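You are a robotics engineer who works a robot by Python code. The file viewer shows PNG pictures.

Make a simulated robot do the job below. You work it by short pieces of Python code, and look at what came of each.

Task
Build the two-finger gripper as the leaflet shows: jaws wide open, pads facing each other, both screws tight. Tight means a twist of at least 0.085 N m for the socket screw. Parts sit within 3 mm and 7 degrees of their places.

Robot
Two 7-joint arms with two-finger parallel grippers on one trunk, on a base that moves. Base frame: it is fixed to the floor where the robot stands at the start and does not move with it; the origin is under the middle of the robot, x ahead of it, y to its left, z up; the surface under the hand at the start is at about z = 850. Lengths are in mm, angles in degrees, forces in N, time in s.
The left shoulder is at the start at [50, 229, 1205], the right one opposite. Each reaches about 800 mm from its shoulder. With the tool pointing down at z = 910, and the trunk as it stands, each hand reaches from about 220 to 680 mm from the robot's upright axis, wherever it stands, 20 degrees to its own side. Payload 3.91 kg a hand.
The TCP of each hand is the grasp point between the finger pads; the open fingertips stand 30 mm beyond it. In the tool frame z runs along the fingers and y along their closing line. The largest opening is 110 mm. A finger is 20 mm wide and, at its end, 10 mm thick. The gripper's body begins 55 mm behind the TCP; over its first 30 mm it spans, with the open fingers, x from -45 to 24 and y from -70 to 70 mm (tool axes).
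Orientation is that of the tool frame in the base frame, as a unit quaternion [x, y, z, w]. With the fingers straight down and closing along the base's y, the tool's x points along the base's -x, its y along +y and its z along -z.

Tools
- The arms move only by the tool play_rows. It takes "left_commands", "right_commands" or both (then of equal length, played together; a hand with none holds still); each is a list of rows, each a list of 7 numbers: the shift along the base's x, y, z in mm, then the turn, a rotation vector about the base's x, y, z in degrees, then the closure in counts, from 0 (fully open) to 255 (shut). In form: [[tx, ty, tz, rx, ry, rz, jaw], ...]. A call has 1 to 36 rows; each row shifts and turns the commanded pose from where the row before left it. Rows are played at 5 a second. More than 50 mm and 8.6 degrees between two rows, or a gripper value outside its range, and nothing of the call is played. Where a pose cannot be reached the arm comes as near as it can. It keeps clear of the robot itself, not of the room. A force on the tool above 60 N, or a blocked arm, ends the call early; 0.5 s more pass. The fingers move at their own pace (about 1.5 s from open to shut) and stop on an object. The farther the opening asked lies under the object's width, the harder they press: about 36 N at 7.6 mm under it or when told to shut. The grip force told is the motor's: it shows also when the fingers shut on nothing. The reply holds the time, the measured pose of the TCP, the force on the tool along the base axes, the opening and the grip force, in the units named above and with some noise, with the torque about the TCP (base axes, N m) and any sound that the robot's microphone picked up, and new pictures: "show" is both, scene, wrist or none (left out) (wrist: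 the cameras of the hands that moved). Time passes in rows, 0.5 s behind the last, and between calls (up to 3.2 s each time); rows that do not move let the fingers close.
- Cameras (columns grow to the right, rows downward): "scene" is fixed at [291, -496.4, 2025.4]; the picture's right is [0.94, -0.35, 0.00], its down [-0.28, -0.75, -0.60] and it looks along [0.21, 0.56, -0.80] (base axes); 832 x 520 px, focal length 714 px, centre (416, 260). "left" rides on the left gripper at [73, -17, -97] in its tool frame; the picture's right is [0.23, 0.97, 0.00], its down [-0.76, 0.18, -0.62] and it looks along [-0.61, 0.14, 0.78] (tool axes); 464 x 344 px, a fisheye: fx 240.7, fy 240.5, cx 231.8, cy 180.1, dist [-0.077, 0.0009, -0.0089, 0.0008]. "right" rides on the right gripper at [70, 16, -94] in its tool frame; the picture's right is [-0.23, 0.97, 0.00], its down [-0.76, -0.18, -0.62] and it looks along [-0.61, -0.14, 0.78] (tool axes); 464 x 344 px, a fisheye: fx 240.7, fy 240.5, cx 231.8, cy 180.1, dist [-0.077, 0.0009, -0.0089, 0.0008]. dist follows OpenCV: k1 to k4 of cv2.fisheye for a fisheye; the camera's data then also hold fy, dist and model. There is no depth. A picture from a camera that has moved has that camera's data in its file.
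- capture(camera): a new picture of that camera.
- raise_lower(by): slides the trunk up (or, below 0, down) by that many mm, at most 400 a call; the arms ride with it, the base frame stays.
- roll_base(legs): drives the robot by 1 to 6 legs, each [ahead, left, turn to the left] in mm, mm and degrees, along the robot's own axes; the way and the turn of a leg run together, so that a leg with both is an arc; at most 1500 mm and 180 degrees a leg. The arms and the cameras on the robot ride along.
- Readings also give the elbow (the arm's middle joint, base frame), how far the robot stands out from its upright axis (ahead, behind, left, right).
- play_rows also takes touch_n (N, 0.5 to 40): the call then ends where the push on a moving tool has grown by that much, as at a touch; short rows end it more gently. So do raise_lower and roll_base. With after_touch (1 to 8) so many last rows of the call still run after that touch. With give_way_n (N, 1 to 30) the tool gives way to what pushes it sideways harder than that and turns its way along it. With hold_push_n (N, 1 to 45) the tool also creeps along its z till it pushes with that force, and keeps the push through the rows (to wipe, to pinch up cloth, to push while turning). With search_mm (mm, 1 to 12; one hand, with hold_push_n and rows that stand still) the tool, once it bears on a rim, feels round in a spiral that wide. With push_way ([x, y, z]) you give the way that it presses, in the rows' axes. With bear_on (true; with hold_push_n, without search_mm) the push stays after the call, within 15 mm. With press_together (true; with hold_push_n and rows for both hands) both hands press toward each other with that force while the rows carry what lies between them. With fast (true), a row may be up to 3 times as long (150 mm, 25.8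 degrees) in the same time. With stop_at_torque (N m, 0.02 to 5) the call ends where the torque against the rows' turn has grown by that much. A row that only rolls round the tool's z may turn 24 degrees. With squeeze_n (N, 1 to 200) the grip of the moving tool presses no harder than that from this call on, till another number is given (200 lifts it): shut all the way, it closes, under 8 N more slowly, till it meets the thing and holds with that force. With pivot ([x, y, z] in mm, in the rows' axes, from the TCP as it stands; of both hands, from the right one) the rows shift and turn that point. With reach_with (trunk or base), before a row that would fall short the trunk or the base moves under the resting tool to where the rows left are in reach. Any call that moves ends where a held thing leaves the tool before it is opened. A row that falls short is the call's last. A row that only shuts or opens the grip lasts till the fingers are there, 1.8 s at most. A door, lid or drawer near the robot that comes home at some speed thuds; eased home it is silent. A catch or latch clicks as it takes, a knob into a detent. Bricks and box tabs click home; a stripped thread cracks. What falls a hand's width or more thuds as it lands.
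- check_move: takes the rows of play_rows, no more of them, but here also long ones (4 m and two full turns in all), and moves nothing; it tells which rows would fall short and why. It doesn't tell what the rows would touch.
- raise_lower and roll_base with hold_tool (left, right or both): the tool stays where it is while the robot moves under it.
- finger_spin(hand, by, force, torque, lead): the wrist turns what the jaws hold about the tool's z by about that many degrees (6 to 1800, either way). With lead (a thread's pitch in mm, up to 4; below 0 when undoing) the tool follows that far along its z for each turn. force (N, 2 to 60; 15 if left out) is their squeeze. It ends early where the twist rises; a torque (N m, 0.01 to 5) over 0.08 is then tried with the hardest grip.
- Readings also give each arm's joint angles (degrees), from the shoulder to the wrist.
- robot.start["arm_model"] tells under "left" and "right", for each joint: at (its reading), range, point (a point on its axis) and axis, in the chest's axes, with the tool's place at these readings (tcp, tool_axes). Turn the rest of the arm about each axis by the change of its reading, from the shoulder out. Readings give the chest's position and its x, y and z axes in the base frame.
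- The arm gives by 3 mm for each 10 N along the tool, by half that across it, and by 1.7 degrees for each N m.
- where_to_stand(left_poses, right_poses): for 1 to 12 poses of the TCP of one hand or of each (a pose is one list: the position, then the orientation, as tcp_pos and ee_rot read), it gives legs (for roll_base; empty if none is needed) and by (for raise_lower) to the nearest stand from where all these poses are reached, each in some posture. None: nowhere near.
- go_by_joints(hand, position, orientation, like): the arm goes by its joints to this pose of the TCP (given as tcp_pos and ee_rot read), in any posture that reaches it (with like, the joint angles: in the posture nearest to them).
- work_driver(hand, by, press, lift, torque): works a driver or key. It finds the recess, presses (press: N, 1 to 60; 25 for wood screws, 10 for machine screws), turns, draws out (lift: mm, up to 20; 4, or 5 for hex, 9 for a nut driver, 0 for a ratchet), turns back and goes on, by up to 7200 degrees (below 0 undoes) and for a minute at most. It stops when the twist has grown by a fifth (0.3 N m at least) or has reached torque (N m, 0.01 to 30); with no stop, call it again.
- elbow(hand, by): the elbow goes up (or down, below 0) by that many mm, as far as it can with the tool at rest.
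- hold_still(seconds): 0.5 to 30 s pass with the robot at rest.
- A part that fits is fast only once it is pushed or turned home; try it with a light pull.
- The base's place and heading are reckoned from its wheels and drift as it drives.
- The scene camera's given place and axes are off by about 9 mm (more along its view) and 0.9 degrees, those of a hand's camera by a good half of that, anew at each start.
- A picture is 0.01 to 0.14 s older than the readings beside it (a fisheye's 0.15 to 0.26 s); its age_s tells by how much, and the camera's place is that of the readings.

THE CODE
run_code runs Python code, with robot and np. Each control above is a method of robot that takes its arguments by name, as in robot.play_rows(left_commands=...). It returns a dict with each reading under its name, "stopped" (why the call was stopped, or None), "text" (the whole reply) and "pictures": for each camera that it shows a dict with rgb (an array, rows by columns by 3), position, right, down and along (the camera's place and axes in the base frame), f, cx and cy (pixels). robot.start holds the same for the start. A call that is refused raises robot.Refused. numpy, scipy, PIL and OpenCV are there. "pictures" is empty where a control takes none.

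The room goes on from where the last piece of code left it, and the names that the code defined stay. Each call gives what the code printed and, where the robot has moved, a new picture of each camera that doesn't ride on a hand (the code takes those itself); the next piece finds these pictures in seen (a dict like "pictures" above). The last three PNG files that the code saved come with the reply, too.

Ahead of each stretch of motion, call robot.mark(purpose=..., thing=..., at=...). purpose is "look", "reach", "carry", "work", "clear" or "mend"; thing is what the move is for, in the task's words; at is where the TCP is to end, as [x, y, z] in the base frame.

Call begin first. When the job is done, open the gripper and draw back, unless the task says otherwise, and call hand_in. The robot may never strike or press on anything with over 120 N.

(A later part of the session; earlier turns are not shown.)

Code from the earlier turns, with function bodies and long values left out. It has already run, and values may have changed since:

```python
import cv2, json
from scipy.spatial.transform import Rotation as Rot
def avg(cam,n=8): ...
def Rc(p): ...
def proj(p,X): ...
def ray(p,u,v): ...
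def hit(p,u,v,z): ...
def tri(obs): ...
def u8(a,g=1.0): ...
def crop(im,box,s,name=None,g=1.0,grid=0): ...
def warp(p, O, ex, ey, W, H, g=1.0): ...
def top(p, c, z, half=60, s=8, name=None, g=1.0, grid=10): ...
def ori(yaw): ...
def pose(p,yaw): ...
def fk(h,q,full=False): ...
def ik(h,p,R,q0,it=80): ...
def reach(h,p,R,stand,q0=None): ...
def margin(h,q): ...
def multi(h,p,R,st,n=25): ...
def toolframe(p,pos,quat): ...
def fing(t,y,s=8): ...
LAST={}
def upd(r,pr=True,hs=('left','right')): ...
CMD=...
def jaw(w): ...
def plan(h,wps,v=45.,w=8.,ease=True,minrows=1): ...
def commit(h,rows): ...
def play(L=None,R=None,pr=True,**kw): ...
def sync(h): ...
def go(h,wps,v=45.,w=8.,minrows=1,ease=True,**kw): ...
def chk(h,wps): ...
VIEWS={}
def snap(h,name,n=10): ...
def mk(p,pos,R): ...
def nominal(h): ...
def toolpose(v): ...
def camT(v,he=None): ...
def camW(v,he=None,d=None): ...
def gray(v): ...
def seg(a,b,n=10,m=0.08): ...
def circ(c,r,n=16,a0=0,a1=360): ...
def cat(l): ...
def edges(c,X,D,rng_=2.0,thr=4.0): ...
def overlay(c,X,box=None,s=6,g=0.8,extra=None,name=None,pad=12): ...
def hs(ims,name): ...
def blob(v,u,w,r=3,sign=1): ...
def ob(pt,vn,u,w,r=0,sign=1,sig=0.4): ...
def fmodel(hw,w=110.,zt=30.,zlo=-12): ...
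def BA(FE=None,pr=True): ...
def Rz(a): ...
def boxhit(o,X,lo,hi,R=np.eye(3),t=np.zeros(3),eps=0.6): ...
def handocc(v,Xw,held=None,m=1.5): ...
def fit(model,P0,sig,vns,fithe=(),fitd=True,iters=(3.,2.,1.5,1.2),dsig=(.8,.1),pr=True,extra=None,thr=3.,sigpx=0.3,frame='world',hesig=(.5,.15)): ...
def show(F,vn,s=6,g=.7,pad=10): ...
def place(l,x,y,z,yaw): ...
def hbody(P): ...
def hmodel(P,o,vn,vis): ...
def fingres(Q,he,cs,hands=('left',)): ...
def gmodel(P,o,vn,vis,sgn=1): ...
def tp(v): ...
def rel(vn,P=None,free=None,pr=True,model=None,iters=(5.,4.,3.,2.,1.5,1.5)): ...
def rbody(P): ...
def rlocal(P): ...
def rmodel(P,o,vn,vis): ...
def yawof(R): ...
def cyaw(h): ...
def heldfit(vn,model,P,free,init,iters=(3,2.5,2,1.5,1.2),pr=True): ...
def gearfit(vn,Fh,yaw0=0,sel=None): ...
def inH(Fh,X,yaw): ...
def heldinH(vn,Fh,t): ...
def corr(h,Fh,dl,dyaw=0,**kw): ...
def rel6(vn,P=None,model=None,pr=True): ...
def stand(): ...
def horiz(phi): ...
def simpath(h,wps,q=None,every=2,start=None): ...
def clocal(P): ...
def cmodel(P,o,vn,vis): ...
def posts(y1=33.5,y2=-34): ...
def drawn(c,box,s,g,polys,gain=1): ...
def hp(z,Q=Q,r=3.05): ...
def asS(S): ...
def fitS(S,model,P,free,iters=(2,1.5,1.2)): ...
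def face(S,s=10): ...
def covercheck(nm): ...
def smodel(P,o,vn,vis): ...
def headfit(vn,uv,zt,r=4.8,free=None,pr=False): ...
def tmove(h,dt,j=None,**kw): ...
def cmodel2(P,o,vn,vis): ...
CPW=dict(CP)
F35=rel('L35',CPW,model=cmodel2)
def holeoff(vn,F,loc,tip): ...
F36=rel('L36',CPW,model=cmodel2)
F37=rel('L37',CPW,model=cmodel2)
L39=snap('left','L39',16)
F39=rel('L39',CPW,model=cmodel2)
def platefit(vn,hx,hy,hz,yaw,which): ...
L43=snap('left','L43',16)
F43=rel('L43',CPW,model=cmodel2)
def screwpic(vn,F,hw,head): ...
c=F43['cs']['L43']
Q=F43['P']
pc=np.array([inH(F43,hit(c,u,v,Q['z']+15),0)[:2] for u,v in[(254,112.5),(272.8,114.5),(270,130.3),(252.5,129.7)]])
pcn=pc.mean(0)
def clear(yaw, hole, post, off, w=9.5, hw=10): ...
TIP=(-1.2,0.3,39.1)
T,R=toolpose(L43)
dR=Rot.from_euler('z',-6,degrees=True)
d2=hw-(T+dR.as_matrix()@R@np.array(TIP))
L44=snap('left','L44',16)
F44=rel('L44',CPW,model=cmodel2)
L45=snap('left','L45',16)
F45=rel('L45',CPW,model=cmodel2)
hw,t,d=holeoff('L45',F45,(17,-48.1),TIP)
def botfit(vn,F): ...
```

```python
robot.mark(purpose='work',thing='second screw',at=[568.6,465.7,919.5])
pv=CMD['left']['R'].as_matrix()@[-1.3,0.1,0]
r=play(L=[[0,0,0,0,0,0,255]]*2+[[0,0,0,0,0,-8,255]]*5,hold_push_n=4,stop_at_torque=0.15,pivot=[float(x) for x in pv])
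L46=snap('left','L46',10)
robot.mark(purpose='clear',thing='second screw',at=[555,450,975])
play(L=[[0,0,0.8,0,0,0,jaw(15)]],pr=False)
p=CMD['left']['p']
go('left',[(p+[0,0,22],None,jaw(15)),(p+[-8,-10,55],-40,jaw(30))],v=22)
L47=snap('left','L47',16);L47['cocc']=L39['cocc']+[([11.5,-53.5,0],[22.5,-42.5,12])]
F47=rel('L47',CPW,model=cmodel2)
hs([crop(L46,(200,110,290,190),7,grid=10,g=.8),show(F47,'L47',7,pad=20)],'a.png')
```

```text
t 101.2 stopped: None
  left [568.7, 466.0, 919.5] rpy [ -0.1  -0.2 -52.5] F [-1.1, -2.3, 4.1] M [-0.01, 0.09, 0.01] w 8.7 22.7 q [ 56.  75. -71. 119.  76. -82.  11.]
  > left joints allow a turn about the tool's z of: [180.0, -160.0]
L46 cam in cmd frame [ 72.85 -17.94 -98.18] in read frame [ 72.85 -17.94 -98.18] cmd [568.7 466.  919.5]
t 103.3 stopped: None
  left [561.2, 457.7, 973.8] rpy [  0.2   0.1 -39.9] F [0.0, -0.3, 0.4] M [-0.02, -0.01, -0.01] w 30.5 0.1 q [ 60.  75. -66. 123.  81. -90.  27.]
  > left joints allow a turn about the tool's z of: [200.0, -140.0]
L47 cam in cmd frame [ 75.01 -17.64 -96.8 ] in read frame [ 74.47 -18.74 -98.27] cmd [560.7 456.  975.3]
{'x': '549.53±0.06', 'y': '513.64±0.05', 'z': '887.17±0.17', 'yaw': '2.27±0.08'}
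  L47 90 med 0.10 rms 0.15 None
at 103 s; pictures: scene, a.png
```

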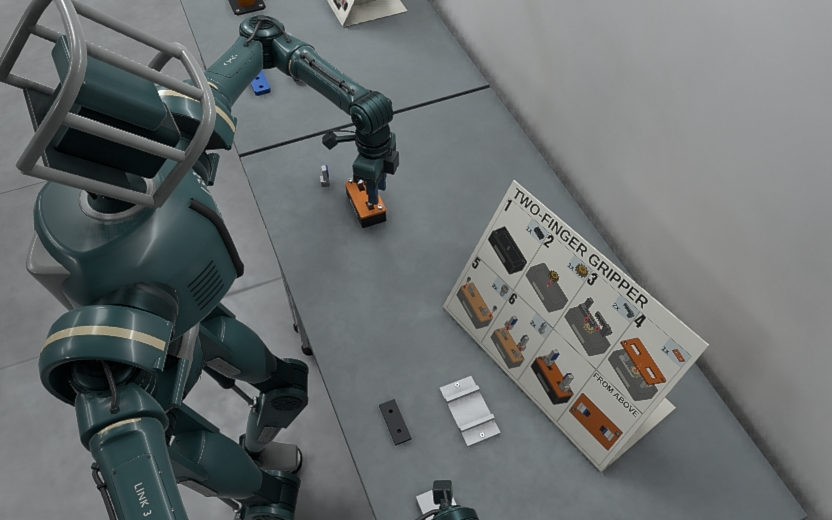

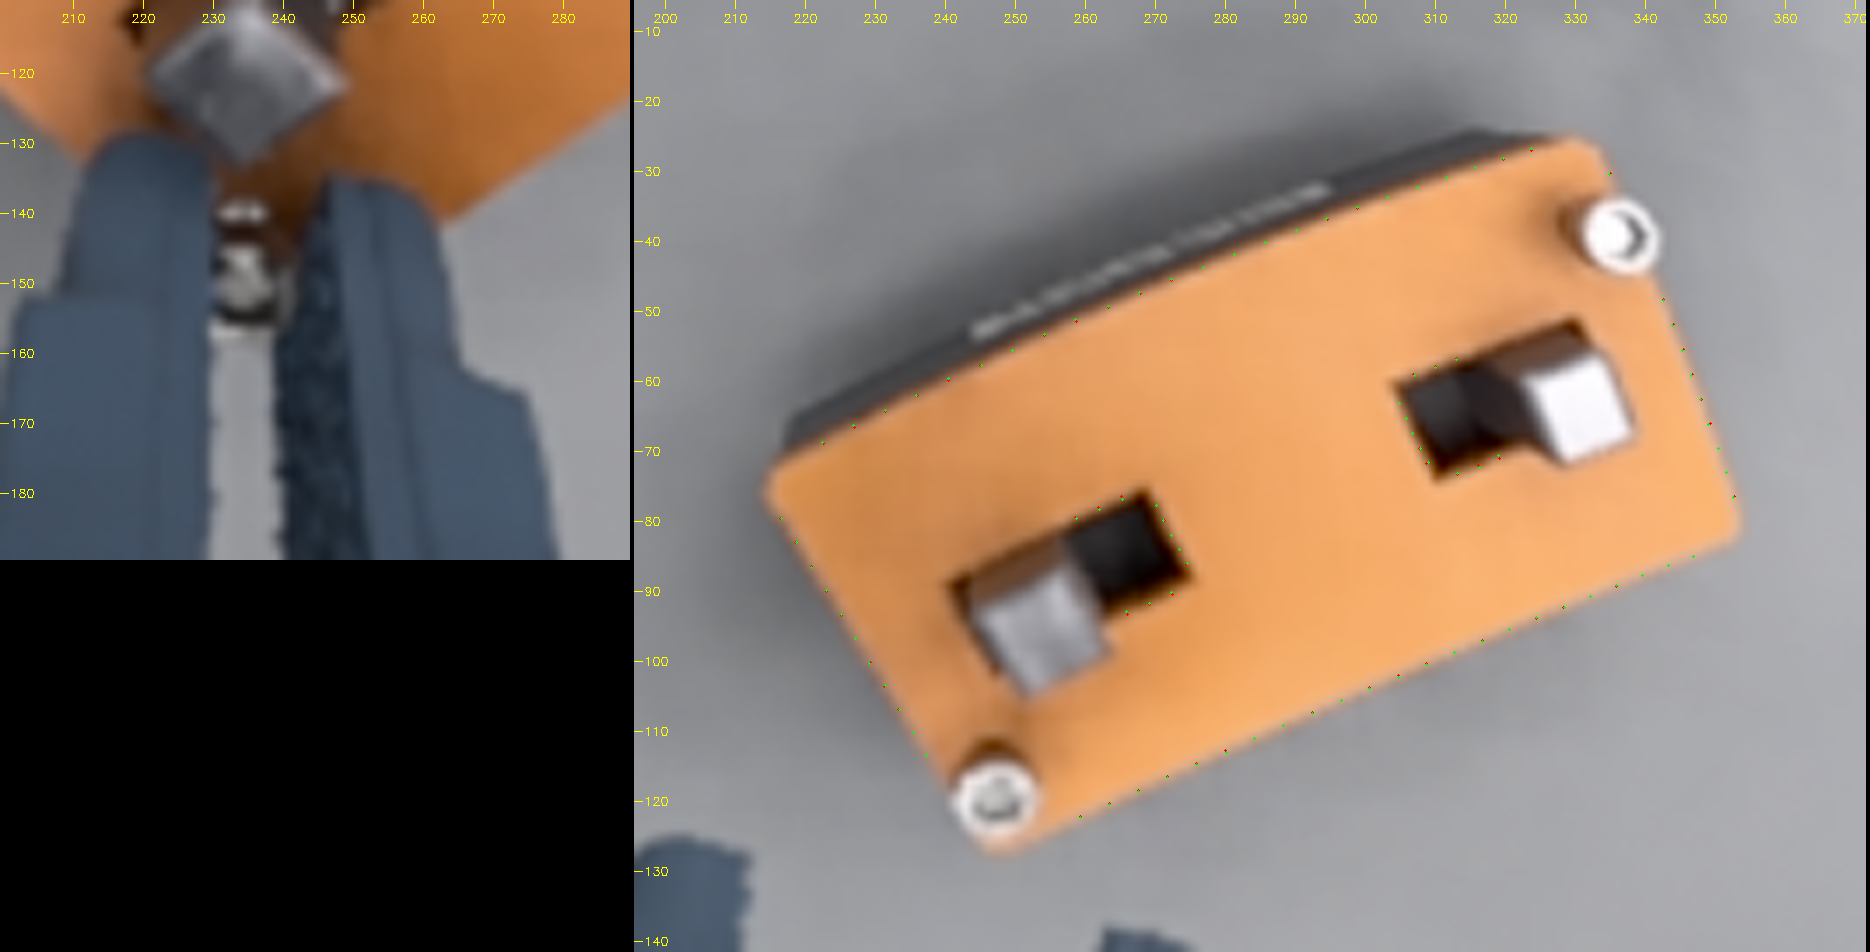

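```python
Q=F47['P'];c=F47['cs']['L47']
print('heads',[inH(F47,hit(c,u,v,Q['z']+10.5),0)[:3] for u,v in[(336.4,39.2),(247.2,119.8)]])
sync('right')
st=stand();Rb=Rz(st[2]);ch=np.array([st[0],st[1],st[3]])
HOP=np.array([515,110,995.]);HOR=horiz(80)
q0=np.array(LAST['right_joint angles']);qh,e=reach('right',HOP,HOR.as_matrix(),st,[67,40,-92,90,-4,49,68]);print(q0,qh,e)
RW=[]
for f in np.linspace(0,1,9)[1:]:
    T,RR,pts,_=fk('right',q0+f*(qh-q0),True);P_=Rb@T+ch;R_=Rb@RR
    RW.append((P_,Rot.from_matrix(R_),None));print(P_.round(0),'z',R_[:,2],'cam',(P_+R_@[85,17,-107]).round(0),'bend',(P_+R_@[-76,0,22]).round(0),'elbow',(Rb@pts[3]+ch).round(0))
RW[-1]=(HOP,HOR,None)
KB=HOP+HOR.as_matrix()@[-75.5,0,22];print('bend',KB)
Rr=plan('right',RW,v=40,w=8);print(len(Rr))
Lr=plan('left',[((535,260,1080),-20,jaw(34)),(KB+[0,0,55],-10,jaw(34))],v=16);print(len(Lr))
n=max(len(Rr),len(Lr));pad=lambda X:X+[[0]*6+[X[-1][6]]]*(n-len(X))
print(robot.check_move(left_commands=pad(Lr),right_commands=pad(Rr))['text'])
simpath('left',[((535,260,1080),-20,jaw(34)),(KB+[0,0,55],-10,jaw(34)),(KB,None,None)],every=3)
```

```text
heads [array([-17.14,  47.67,  10.5 ]), array([ 16.73, -47.99,  10.5 ])]
[ 87.7  66.8 -89.7  85.2 -90.8  88.1 -93.4] [ 64.39  40.72 -91.94  87.7   -3.77  51.84  65.57] 0.006222262814855408
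[ 443. -227.  981.] z [ 0.02  0.21 -0.98] cam [ 479. -174. 1103.] bend [ 423. -294.  944.] elbow [ 139. -259. 1193.]
[ 458. -165.  969.] z [ 0.03  0.41 -0.91] cam [ 517. -155. 1093.] bend [ 416. -213.  921.] elbow [ 155. -255. 1182.]
[ 470. -106.  964.] z [ 0.03  0.6  -0.8 ] cam [ 546. -142. 1072.] bend [ 408. -127.  918.] elbow [ 171. -249. 1171.]
[479. -50. 965.] z [ 0.03  0.75 -0.66] cam [ 563. -130. 1040.] bend [405. -44. 936.] elbow [ 185. -243. 1158.]
[487.  -0. 972.] z [ 0.04  0.87 -0.49] cam [ 563. -112.  998.] bend [413.  28. 971.] elbow [ 198. -235. 1145.]
[495.  43. 980.] z [ 0.06  0.95 -0.32] cam [547. -82. 955.] bend [ 435.   81. 1014.] elbow [ 210. -226. 1130.]
[504.  79. 989.] z [ 0.11  0.98 -0.15] cam [517. -41. 923.] bend [ 472.  115. 1052.] elbow [ 221. -216. 1115.]
[515. 110. 995.] z [ 0.17  0.98 -0.  ] cam [480.   8. 910.] bend [ 519.  132. 1071.] elbow [ 231. -205. 1099.]
bend [ 518.82  131.67 1070.5 ]
27
24
every row is in reach
    0 [558. 436. 986.] [ 62.  71. -65. 124.  82. -94.  32.] 0.0 elbow [ 438.  711. 1159.]
    3 [ 544.  327. 1044.] [  72.   48.  -64.  120.   86. -107.   61.] 0.0 elbow [ 512.  613. 1149.]
    6 [ 529.  214. 1096.] [  81.   26.  -65.  106.   88. -112.   81.] 0.0 elbow [ 547.  492. 1172.]
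    9 [ 519.  132. 1089.] [  84.   11.  -69.   92.   84. -110.   89.] 0.0 elbow [ 542.  414. 1179.]
    10 [ 519.  132. 1070.] [  82.   12.  -70.   93.   83. -108.   88.] 0.0 elbow [ 541.  417. 1169.]
at 103 s; pictures: scene
```

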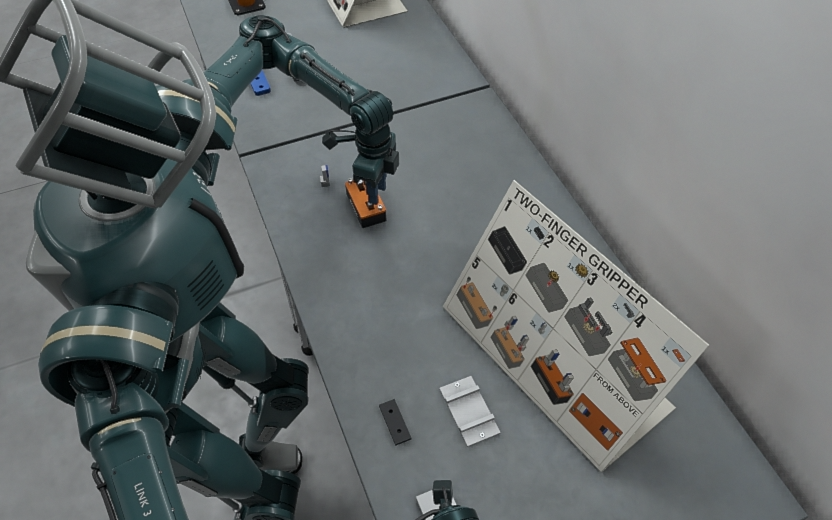

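```python
RWAIT=dict(CMD['right'])
robot.mark(purpose='carry',thing='hex key',at=[float(x) for x in HOP])
play(L=Lr,R=Rr)
L48=snap('left','L48',16);R5=snap('right','R5',12)
hs([crop(L48,(120,60,330,230),6,grid=10,g=.7)],'a.png');hs([crop(R5,(130,60,340,240),5,grid=10,g=.7)],'b.png')
```

```text
t 109.2 stopped: None
  left [518.2, 133.8, 1123.2] rpy [-0.   0.2 -9.6] F [-0.3, 0.1, 0.1] M [-0.04, 0.01, -0.01] w 33.7 0.0 q [  98.   14.  -81.   91.   98. -101.   89.]
  right [515.7, 110.0, 994.2] rpy [ -4.9 -89.8  85.1] F [0.8, 0.8, 0.7] M [0.01, 0.0, 0.03] w 4.4 35.8 q [ 65.  40. -93.  88.  -3.  52.  65.]
  > left joints allow a turn about the tool's z of: [260.0, -80.0]
  > right joints allow a turn about the tool's z of: [140.0, -270.0]
L48 cam in cmd frame [ 73.74 -16.72 -95.3 ] in read frame [ 73.26 -18.3  -97.3 ] cmd [ 518.82  131.67 1125.5 ]
R5 cam in cmd frame [ 69.1   14.94 -93.82] in read frame [ 68.67  15.86 -93.63] cmd [515. 110. 995.]
at 109 s; pictures: scene, a.png, b.png
```

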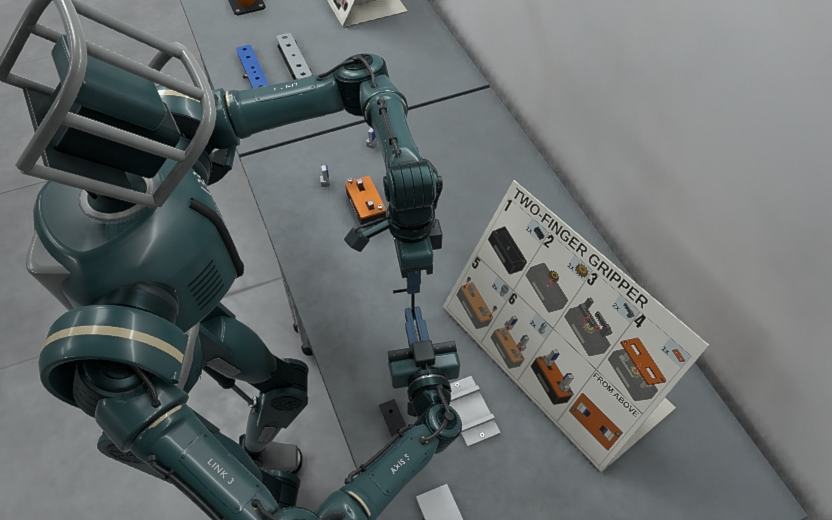

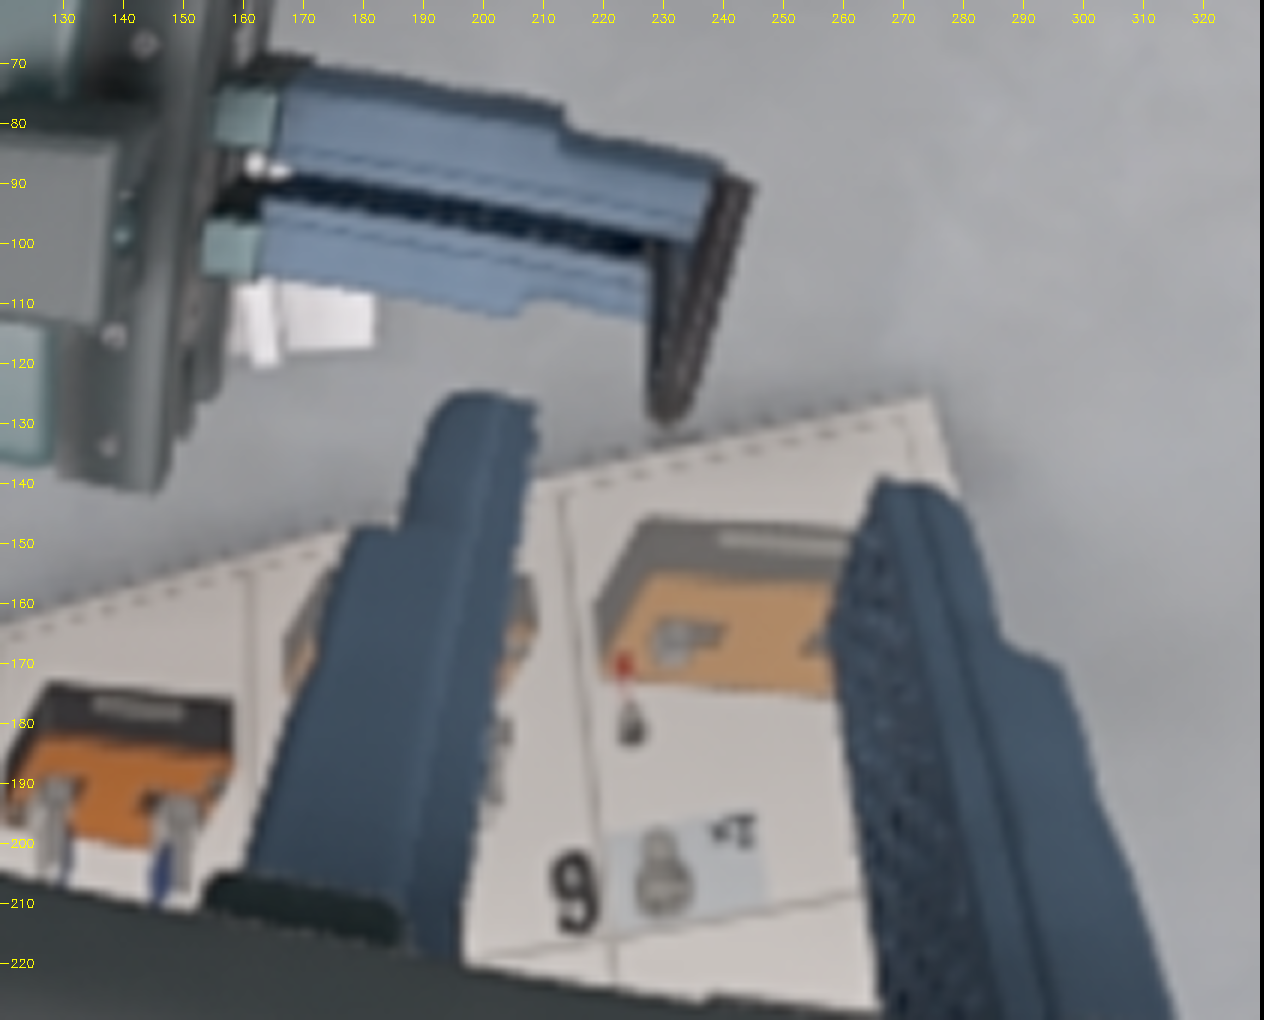

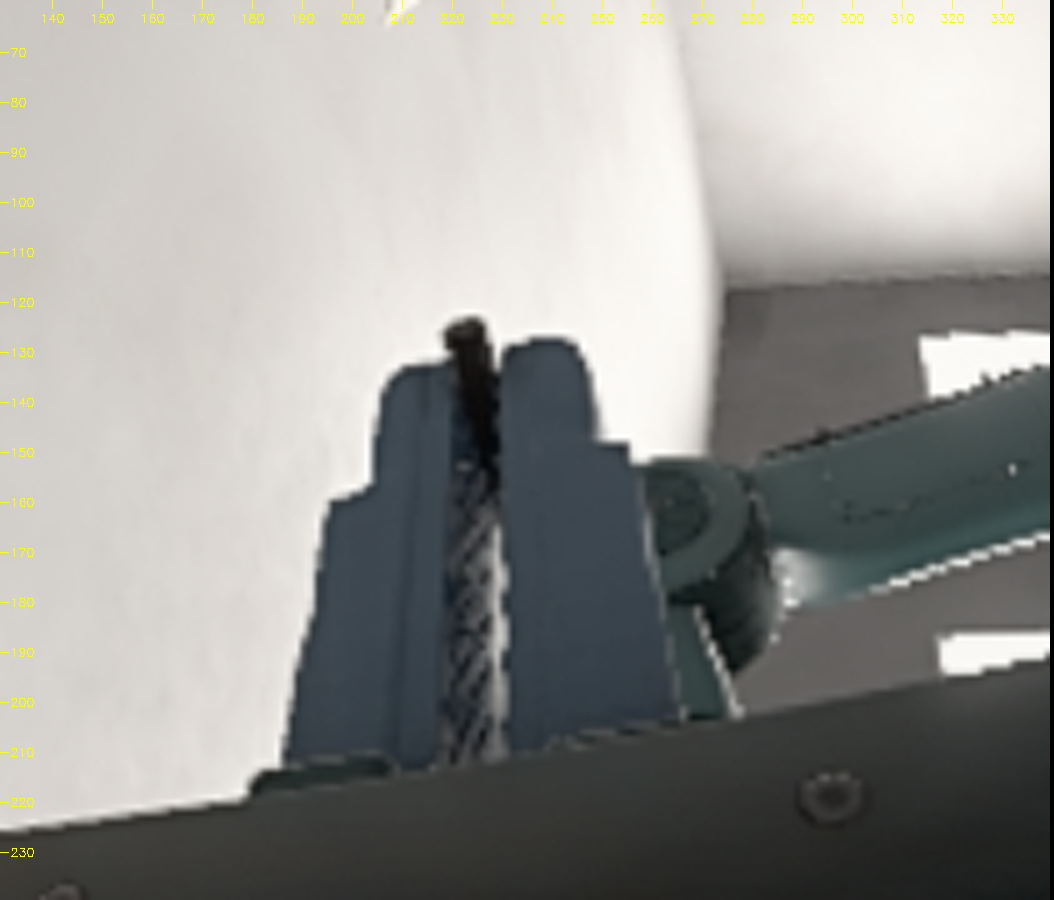

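```python
def keypts(P):
    # centre line: bend corner at (x,y,z); long arm along +z with tilts, short arm along +x turned by 'yaw'
    R=cv2.Rodrigues(np.radians([P['rx'],P['ry'],0]))[0]@Rz(P['yaw']);o=np.array([P['x'],P['y'],P['z']]);return o,R
def kmodel(P,cam,vn,vis):
    o,R=keypts(P);l=[];v=VIEWS[vn];z0,z1=v.get('krange',(12,62));x0,x1=v.get('xrange',(12,31))
    for a,b,n in (([0,0,z0],[0,0,z1],24),([x0,0,0],[x1,0,0],14)):
        X,D=seg(o+R@a,o+R@b,n,0);N=np.cross(D,X-cam);N/=np.linalg.norm(N,axis=1)[:,None]
        l+=[(X+P['r']*N,D),(X-P['r']*N,D)]
    return cat(l)
c=camT(L48)
for z in (51,53,55): print(z,'bend',hit(c,230.6,127.5,z+2),'exit',hit(c,230.3,100.5,z+65),'short end',hit(c,242,89.5,z))
K0=dict(x=0,y=-1.5,z=53,rx=0,ry=0,yaw=0,r=2.7)
pl=[(kmodel(K0,c['position'],'L48',False)[0],(255,0,0))]
hs([drawn(c,(210,78,260,138),16,.6,pl,1.3),drawn(c,(210,78,260,138),16,.6,[],1.3)],'a.png')
Sx=avg('scene',12);crop(Sx,(385,265,440,345),12,'b.png',g=.7,grid=10)
```

```text
51 bend [ 0.64 -2.62 53.  ] exit [ -1.4   -2.66 116.  ] short end [30.62 -2.14 51.  ]
53 bend [-0.32 -2.4  55.  ] exit [ -2.1  -2.5 118. ] short end [30.05 -1.91 53.  ]
55 bend [-1.28 -2.19 57.  ] exit [ -2.8   -2.35 120.  ] short end [29.48 -1.68 55.  ]
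at 109 s; pictures: a.png, b.png
```

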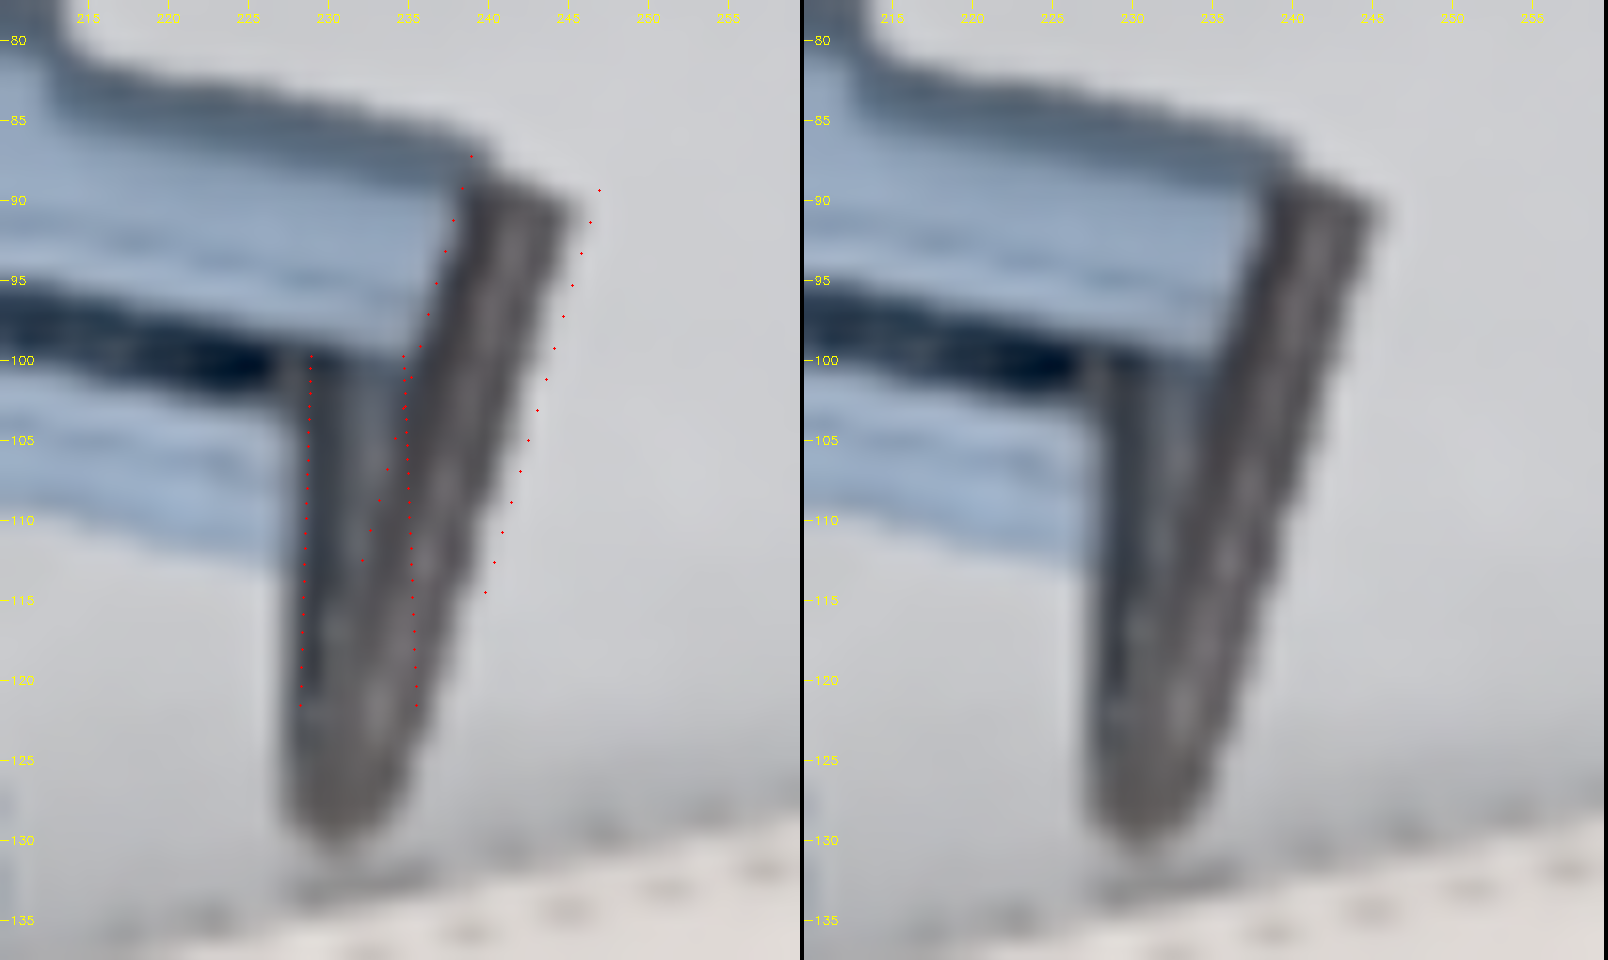

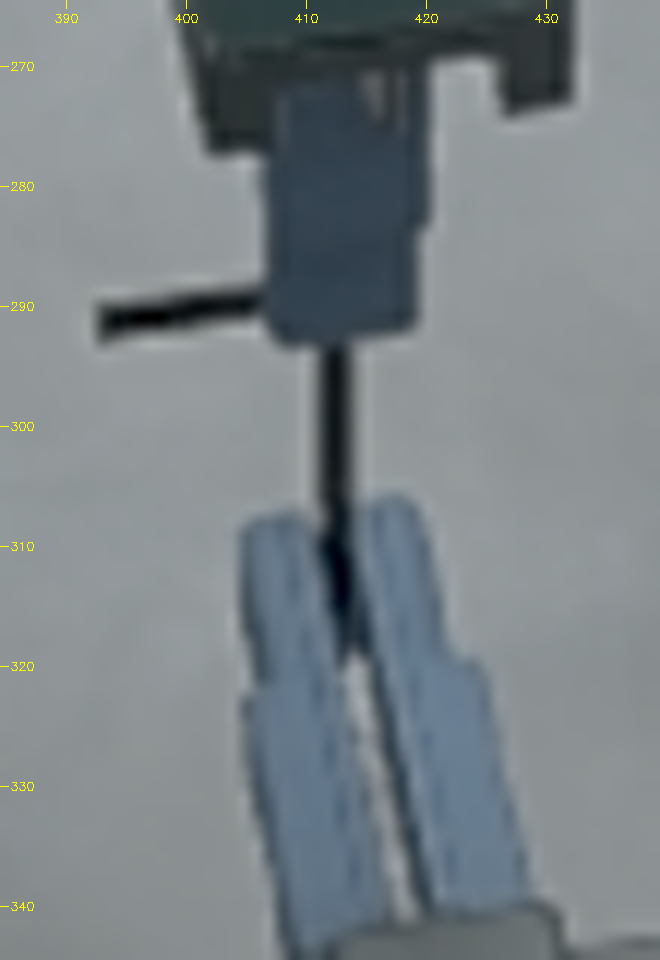

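```python
T,R=toolpose(L48);T=(T+np.array(LAST['left_tcp_pos']))/2;cS=asS(Sx)
pf=lambda X: proj(cS,T+np.array(X,float)@R.T)
print('finger outer face edges',pf([[10,-27,25],[-10,-27,25]]),'key x=0',pf([[0,-2.4,70],[-2,-2.4,70],[0,-2.4,110],[30,-2,53]]))
g=Sx['rgb'].mean(2)
for v in (288,290,296,300,304): 
    print(v,g[v,402:424].round(0).astype(int))
robot.mark(purpose='reach',thing='hex key',at=[float(x) for x in KB])
tmove('left',[-1.5,-2.3,51],jaw(22),v=14)
L49=snap('left','L49',16)
c=camT(L49);K0.update(x=0,y=0,z=2)
pl=[(kmodel(K0,c['position'],'L49',False)[0],(255,0,0))]
hs([drawn(c,(195,90,275,190),9,.6,pl,1.3),drawn(c,(195,90,275,190),9,.6,[],1.3)],'a.png')
Sy=avg('scene',12);crop(Sy,(385,265,440,345),12,'b.png',g=.7,grid=10)
```

```text
finger outer face edges [[407.14 291.6 ]
 [419.66 289.73]] key x=0 [[410.59 294.05]
 [411.79 293.87]
 [410.56 307.41]
 [392.31 290.65]]
288 [126 114 107  99  81  42  35  36  36  36  36  37  37  37  38  38  34  51 118 124 122 122]
290 [  4   7   8   7  26  38  37  37  37  37  38  38  38  38  39  39  34  50 117 123 121 121]
296 [124 124 124 123 122 121 121 123 129  68  11  15  73 125 121 118 118 119 120 121 121 121]
300 [123 122 121 121 120 119 119 122 128  68  12  17  73 128 123 120 119 118 119 120 120 120]
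304 [120 120 119 118 118 117 119 124 130  69  14  19  76 129 125 124 123 122 122 121 122 123]
t 110.9 stopped: None
  left [521.2, 129.2, 1071.9] rpy [-0.   0.3 -9.8] F [0.1, 0.0, 0.5] M [0.01, -0.02, -0.02] w 22.3 0.0 q [ 93.  14. -84.  93.  93. -97.  89.]
  > left joints allow a turn about the tool's z of: [260.0, -80.0]
L49 cam in cmd frame [ 72.3  -17.26 -94.2 ] in read frame [ 74.22 -17.28 -96.35] cmd [ 519.9   129.14 1074.5 ]
at 111 s; pictures: scene, a.png, b.png
```

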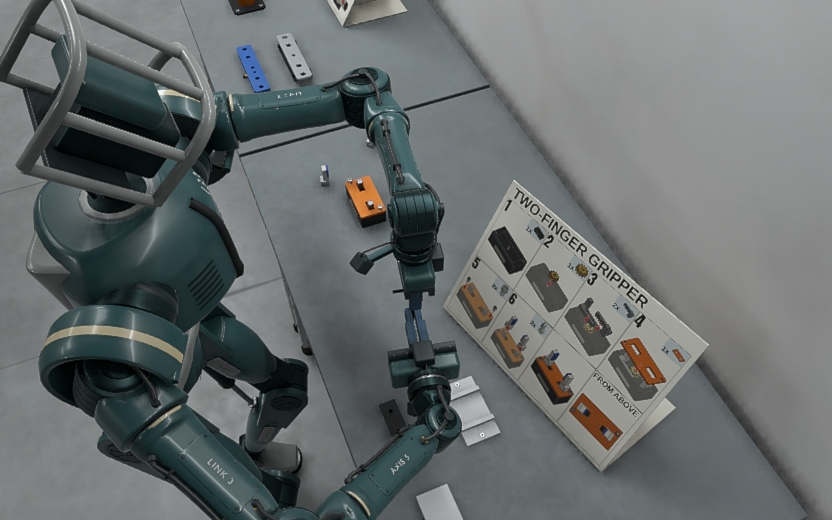

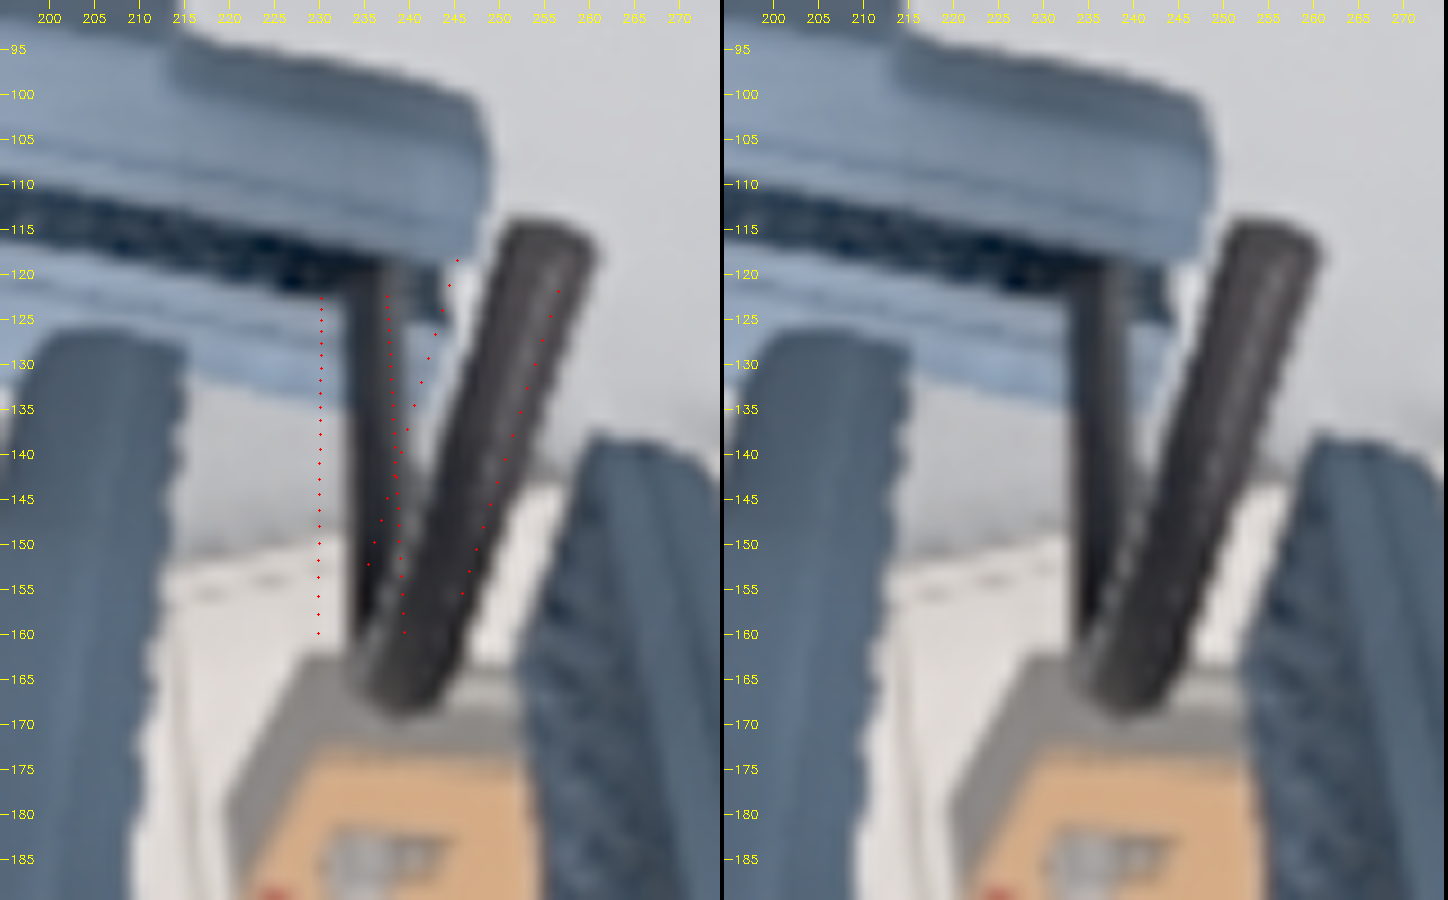

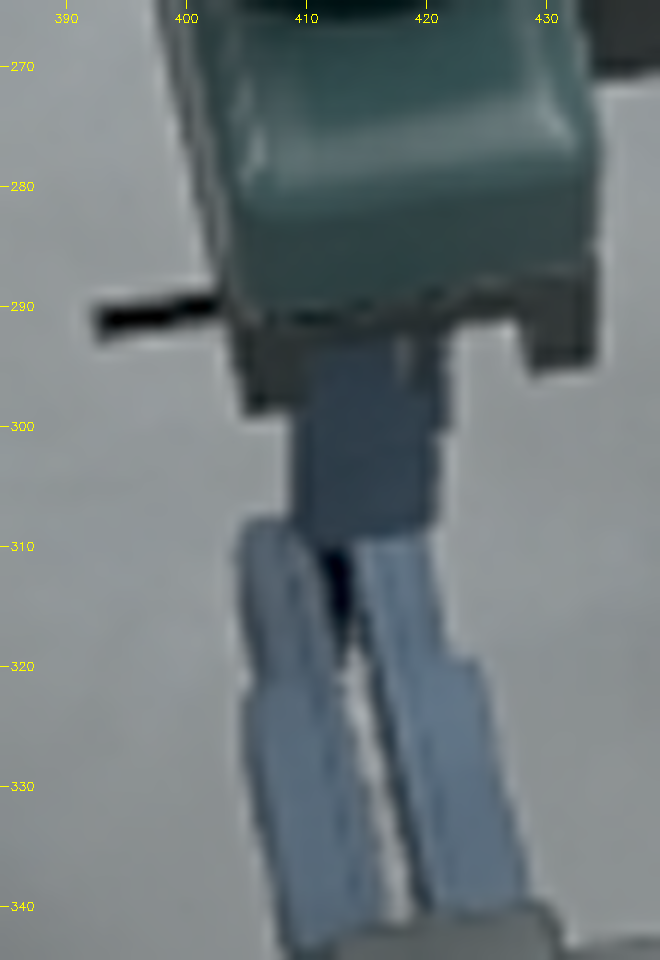

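```python
def edge_u(g,v,u0,u1,rise):
    r=g[v,u0:u1+1];dd=np.diff(r)*(1 if rise else -1);dd=np.clip(dd,0,None)**2;return u0+.5+(dd*np.arange(len(dd))).sum()/dd.sum()
T,R=toolpose(L49);T=(T+np.array(LAST['left_tcp_pos']))/2
pf=lambda X: proj(cS,T+np.array(X,float)@R.T)
g=Sy['rgb'].mean(2);e=[(edge_u(g,v,406,411,False),edge_u(g,v,418,424,True)) for v in (302,303,304,305)];print(np.round(e,2))
pe=pf([[10,-11.1,22],[10,-21.1,22],[-10,-21.1,22],[-10,-11.1,22]]);print(pe)
g0=Sx['rgb'].mean(2);print('old',[(round(edge_u(g0,v,404,409,False),2),round(edge_u(g0,v,417,422,True),2)) for v in (286,287)],[(round(edge_u(g0,v,409,413,False),2),round(edge_u(g0,v,412,417,True),2)) for v in (295,298,301,304)])
print('short end',edge_u(g0,291,389,396,False),edge_u(g,291,389,396,False))
print(pf([[0,1.5,20],[0,1.5,50],[2,1.5,50]]))
c=camT(L49)
for z in (-1,1,3,5): print(z,'bend',hit(c,239,166,z+2),'exit',hit(c,236.2,121,z+65.5),'short end',hit(c,255.8,116,z))
```

```text
[[408.6  421.34]
 [408.58 421.38]
 [408.58 421.37]
 [408.58 421.2 ]]
[[407.95 301.89]
 [409.04 306.94]
 [421.12 305.1 ]
 [419.96 300.07]]
old [(np.float64(406.56), np.float64(419.43)), (np.float64(406.56), np.float64(419.45))] [(np.float64(410.97), np.float64(413.94)), (np.float64(410.94), np.float64(413.96)), (np.float64(410.95), np.float64(413.97)), (np.float64(410.95), np.float64(413.96))]
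short end 392.66822083592746 392.3324389750691
[[412.57 294.02]
 [412.48 304.07]
 [411.31 304.24]]
-1 bend [5.28 0.85 1.  ] exit [ 1.42  1.42 64.5 ] short end [34.8   0.97 -1.  ]
1 bend [3.92 1.25 3.  ] exit [ 0.54  1.67 66.5 ] short end [34.01  1.38  1.  ]
3 bend [2.55 1.65 5.  ] exit [-0.34  1.93 68.5 ] short end [33.22  1.79  3.  ]
5 bend [1.19 2.05 7.  ] exit [-1.22  2.18 70.5 ] short end [32.43  2.21  5.  ]
at 111 s; pictures: none, as the robot has not moved
```

```python
d=CMD['left']['R'].as_matrix()@[0.9,1.3,0]
play(L=[[d[0],d[1],0,0,0,0,jaw(16)],[0,0,0,0,0,0,jaw(12)]],pr=False)
L50=snap('left','L50',12);c=camT(L50);K0.update(x=0,y=0,z=1)
pl=[(kmodel(K0,c['position'],'L50',False)[0],(255,0,0))]
hs([drawn(c,(205,95,275,185),10,.6,pl,1.3)],'a.png')
Sz=avg('scene',12);g=Sz['rgb'].mean(2)
T,R=toolpose(L50);T=(T+np.array(LAST['left_tcp_pos']))/2;w=LAST['left_gripper_width']/2
print([(round(edge_u(g,v,404,411,False),2),round(edge_u(g,v,417,424,True),2)) for v in (301,302,303)],edge_u(g,291,389,396,False))
print(pf([[10,-w,22],[-10,-w-10,22]]),pf([[0,0,40],[2,0,40]]),w)
```

```text
L50 cam in cmd frame [ 71.81 -15.08 -94.9 ] in read frame [ 71.98 -16.18 -97.76] cmd [ 519.24  130.58 1074.5 ]
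[(np.float64(406.86), np.float64(419.44)), (np.float64(406.86), np.float64(419.44)), (np.float64(406.9), np.float64(419.45))] 392.2930045224356
[[406.23 298.08]
 [419.35 301.26]] [[411.52 300.19]
 [410.34 300.37]] 6.15
at 112 s; pictures: scene, a.png
```

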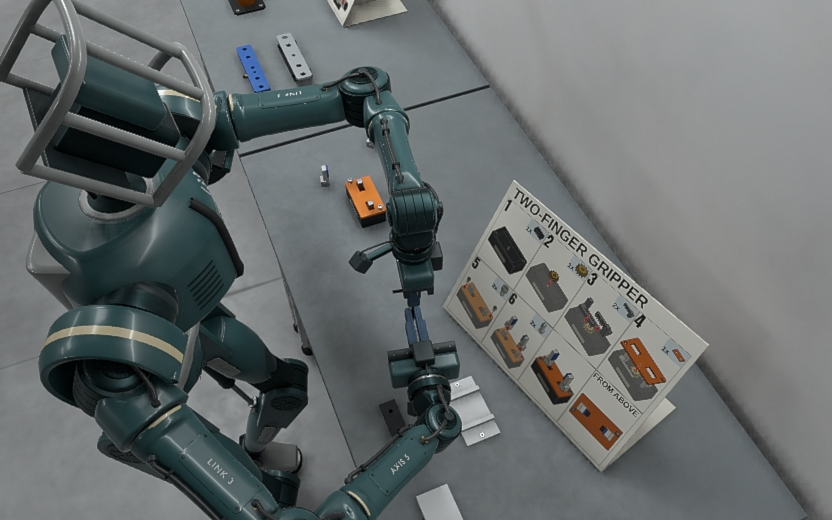

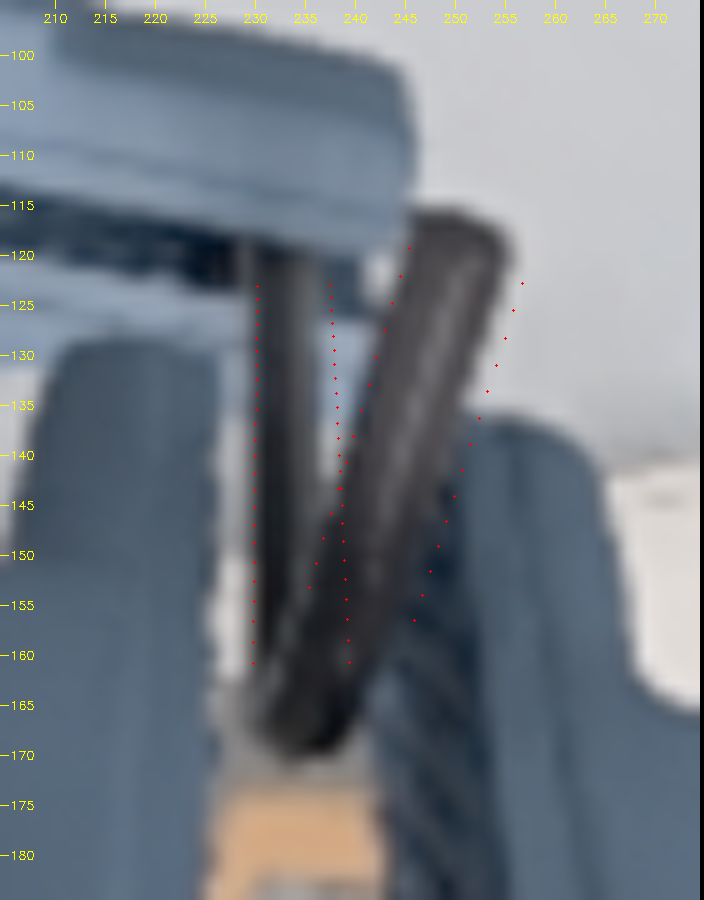

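```python
d=CMD['left']['R'].as_matrix()@[0,-0.3,0]
r=play(L=[[d[0],d[1],0,0,0,0,255]],squeeze_n=200)
assert 3<r['left_gripper_width']<6.5 and r['left_gripper_force']>30
HANDL=dict(cmd=dict(CMD['left']),read=np.array(r['left_tcp_pos']));L51=snap('left','L51',10)
robot.mark(purpose='clear',thing='hex key',at=[float(x) for x in HOP])
r=play(R=[[0,0,0,0,0,0,jaw(24)]])
print(r['left_force'],r['left_gripper_width'])
L52=snap('left','L52',16);c=camT(L52)
pl=[(kmodel(K0,c['position'],'L52',False)[0],(255,0,0)),(circ([0,0,93],2.7)[0],(0,255,0))]
hs([drawn(camT(L51),(205,95,275,185),10,.6,pl,1.3),drawn(c,(205,95,275,185),10,.6,pl,1.3)],'a.png')
R6=snap('right','R6',16);crop(R6,(130,0,330,220),5,'b.png',grid=10,g=.8)
```

```text
t 112.1 stopped: None
  left [519.0, 131.7, 1071.5] rpy [-0.   0.3 -9.8] F [0.4, -0.7, -0.1] M [-0.04, 0.0, -0.01] w 4.4 36.2 q [ 93.  15. -84.  93.  94. -97.  89.]
  > left joints allow a turn about the tool's z of: [260.0, -80.0]
L51 cam in cmd frame [ 71.87 -14.99 -95.2 ] in read frame [ 72.1  -16.1  -97.76] cmd [ 519.19  130.28 1074.5 ]
t 112.9 stopped: None
code88:7: UserWarning: Gimbal lock detected. Setting third angle to zero since it is not possible to uniquely determine all angles.
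  r=play(R=[[0,0,0,0,0,0,jaw(24)]])
  right [515.5, 110.3, 994.4] rpy [ 80.1 -90.    0. ] F [-0.6, -0.6, 0.6] M [0.0, -0.01, 0.01] w 24.9 0.1 q [ 65.  40. -93.  88.  -3.  52.  65.]
  > right joints allow a turn about the tool's z of: [140.0, -270.0]
[0.1, 0.1, 0.0] 4.4
L52 cam in cmd frame [ 71.69 -14.86 -95.  ] in read frame [ 71.99 -16.08 -97.88] cmd [ 519.19  130.28 1074.5 ]
R6 cam in cmd frame [ 71.7   15.29 -92.97] in read frame [ 71.1   15.94 -93.31] cmd [515. 110. 995.]
at 113 s; pictures: scene, a.png, b.png
```

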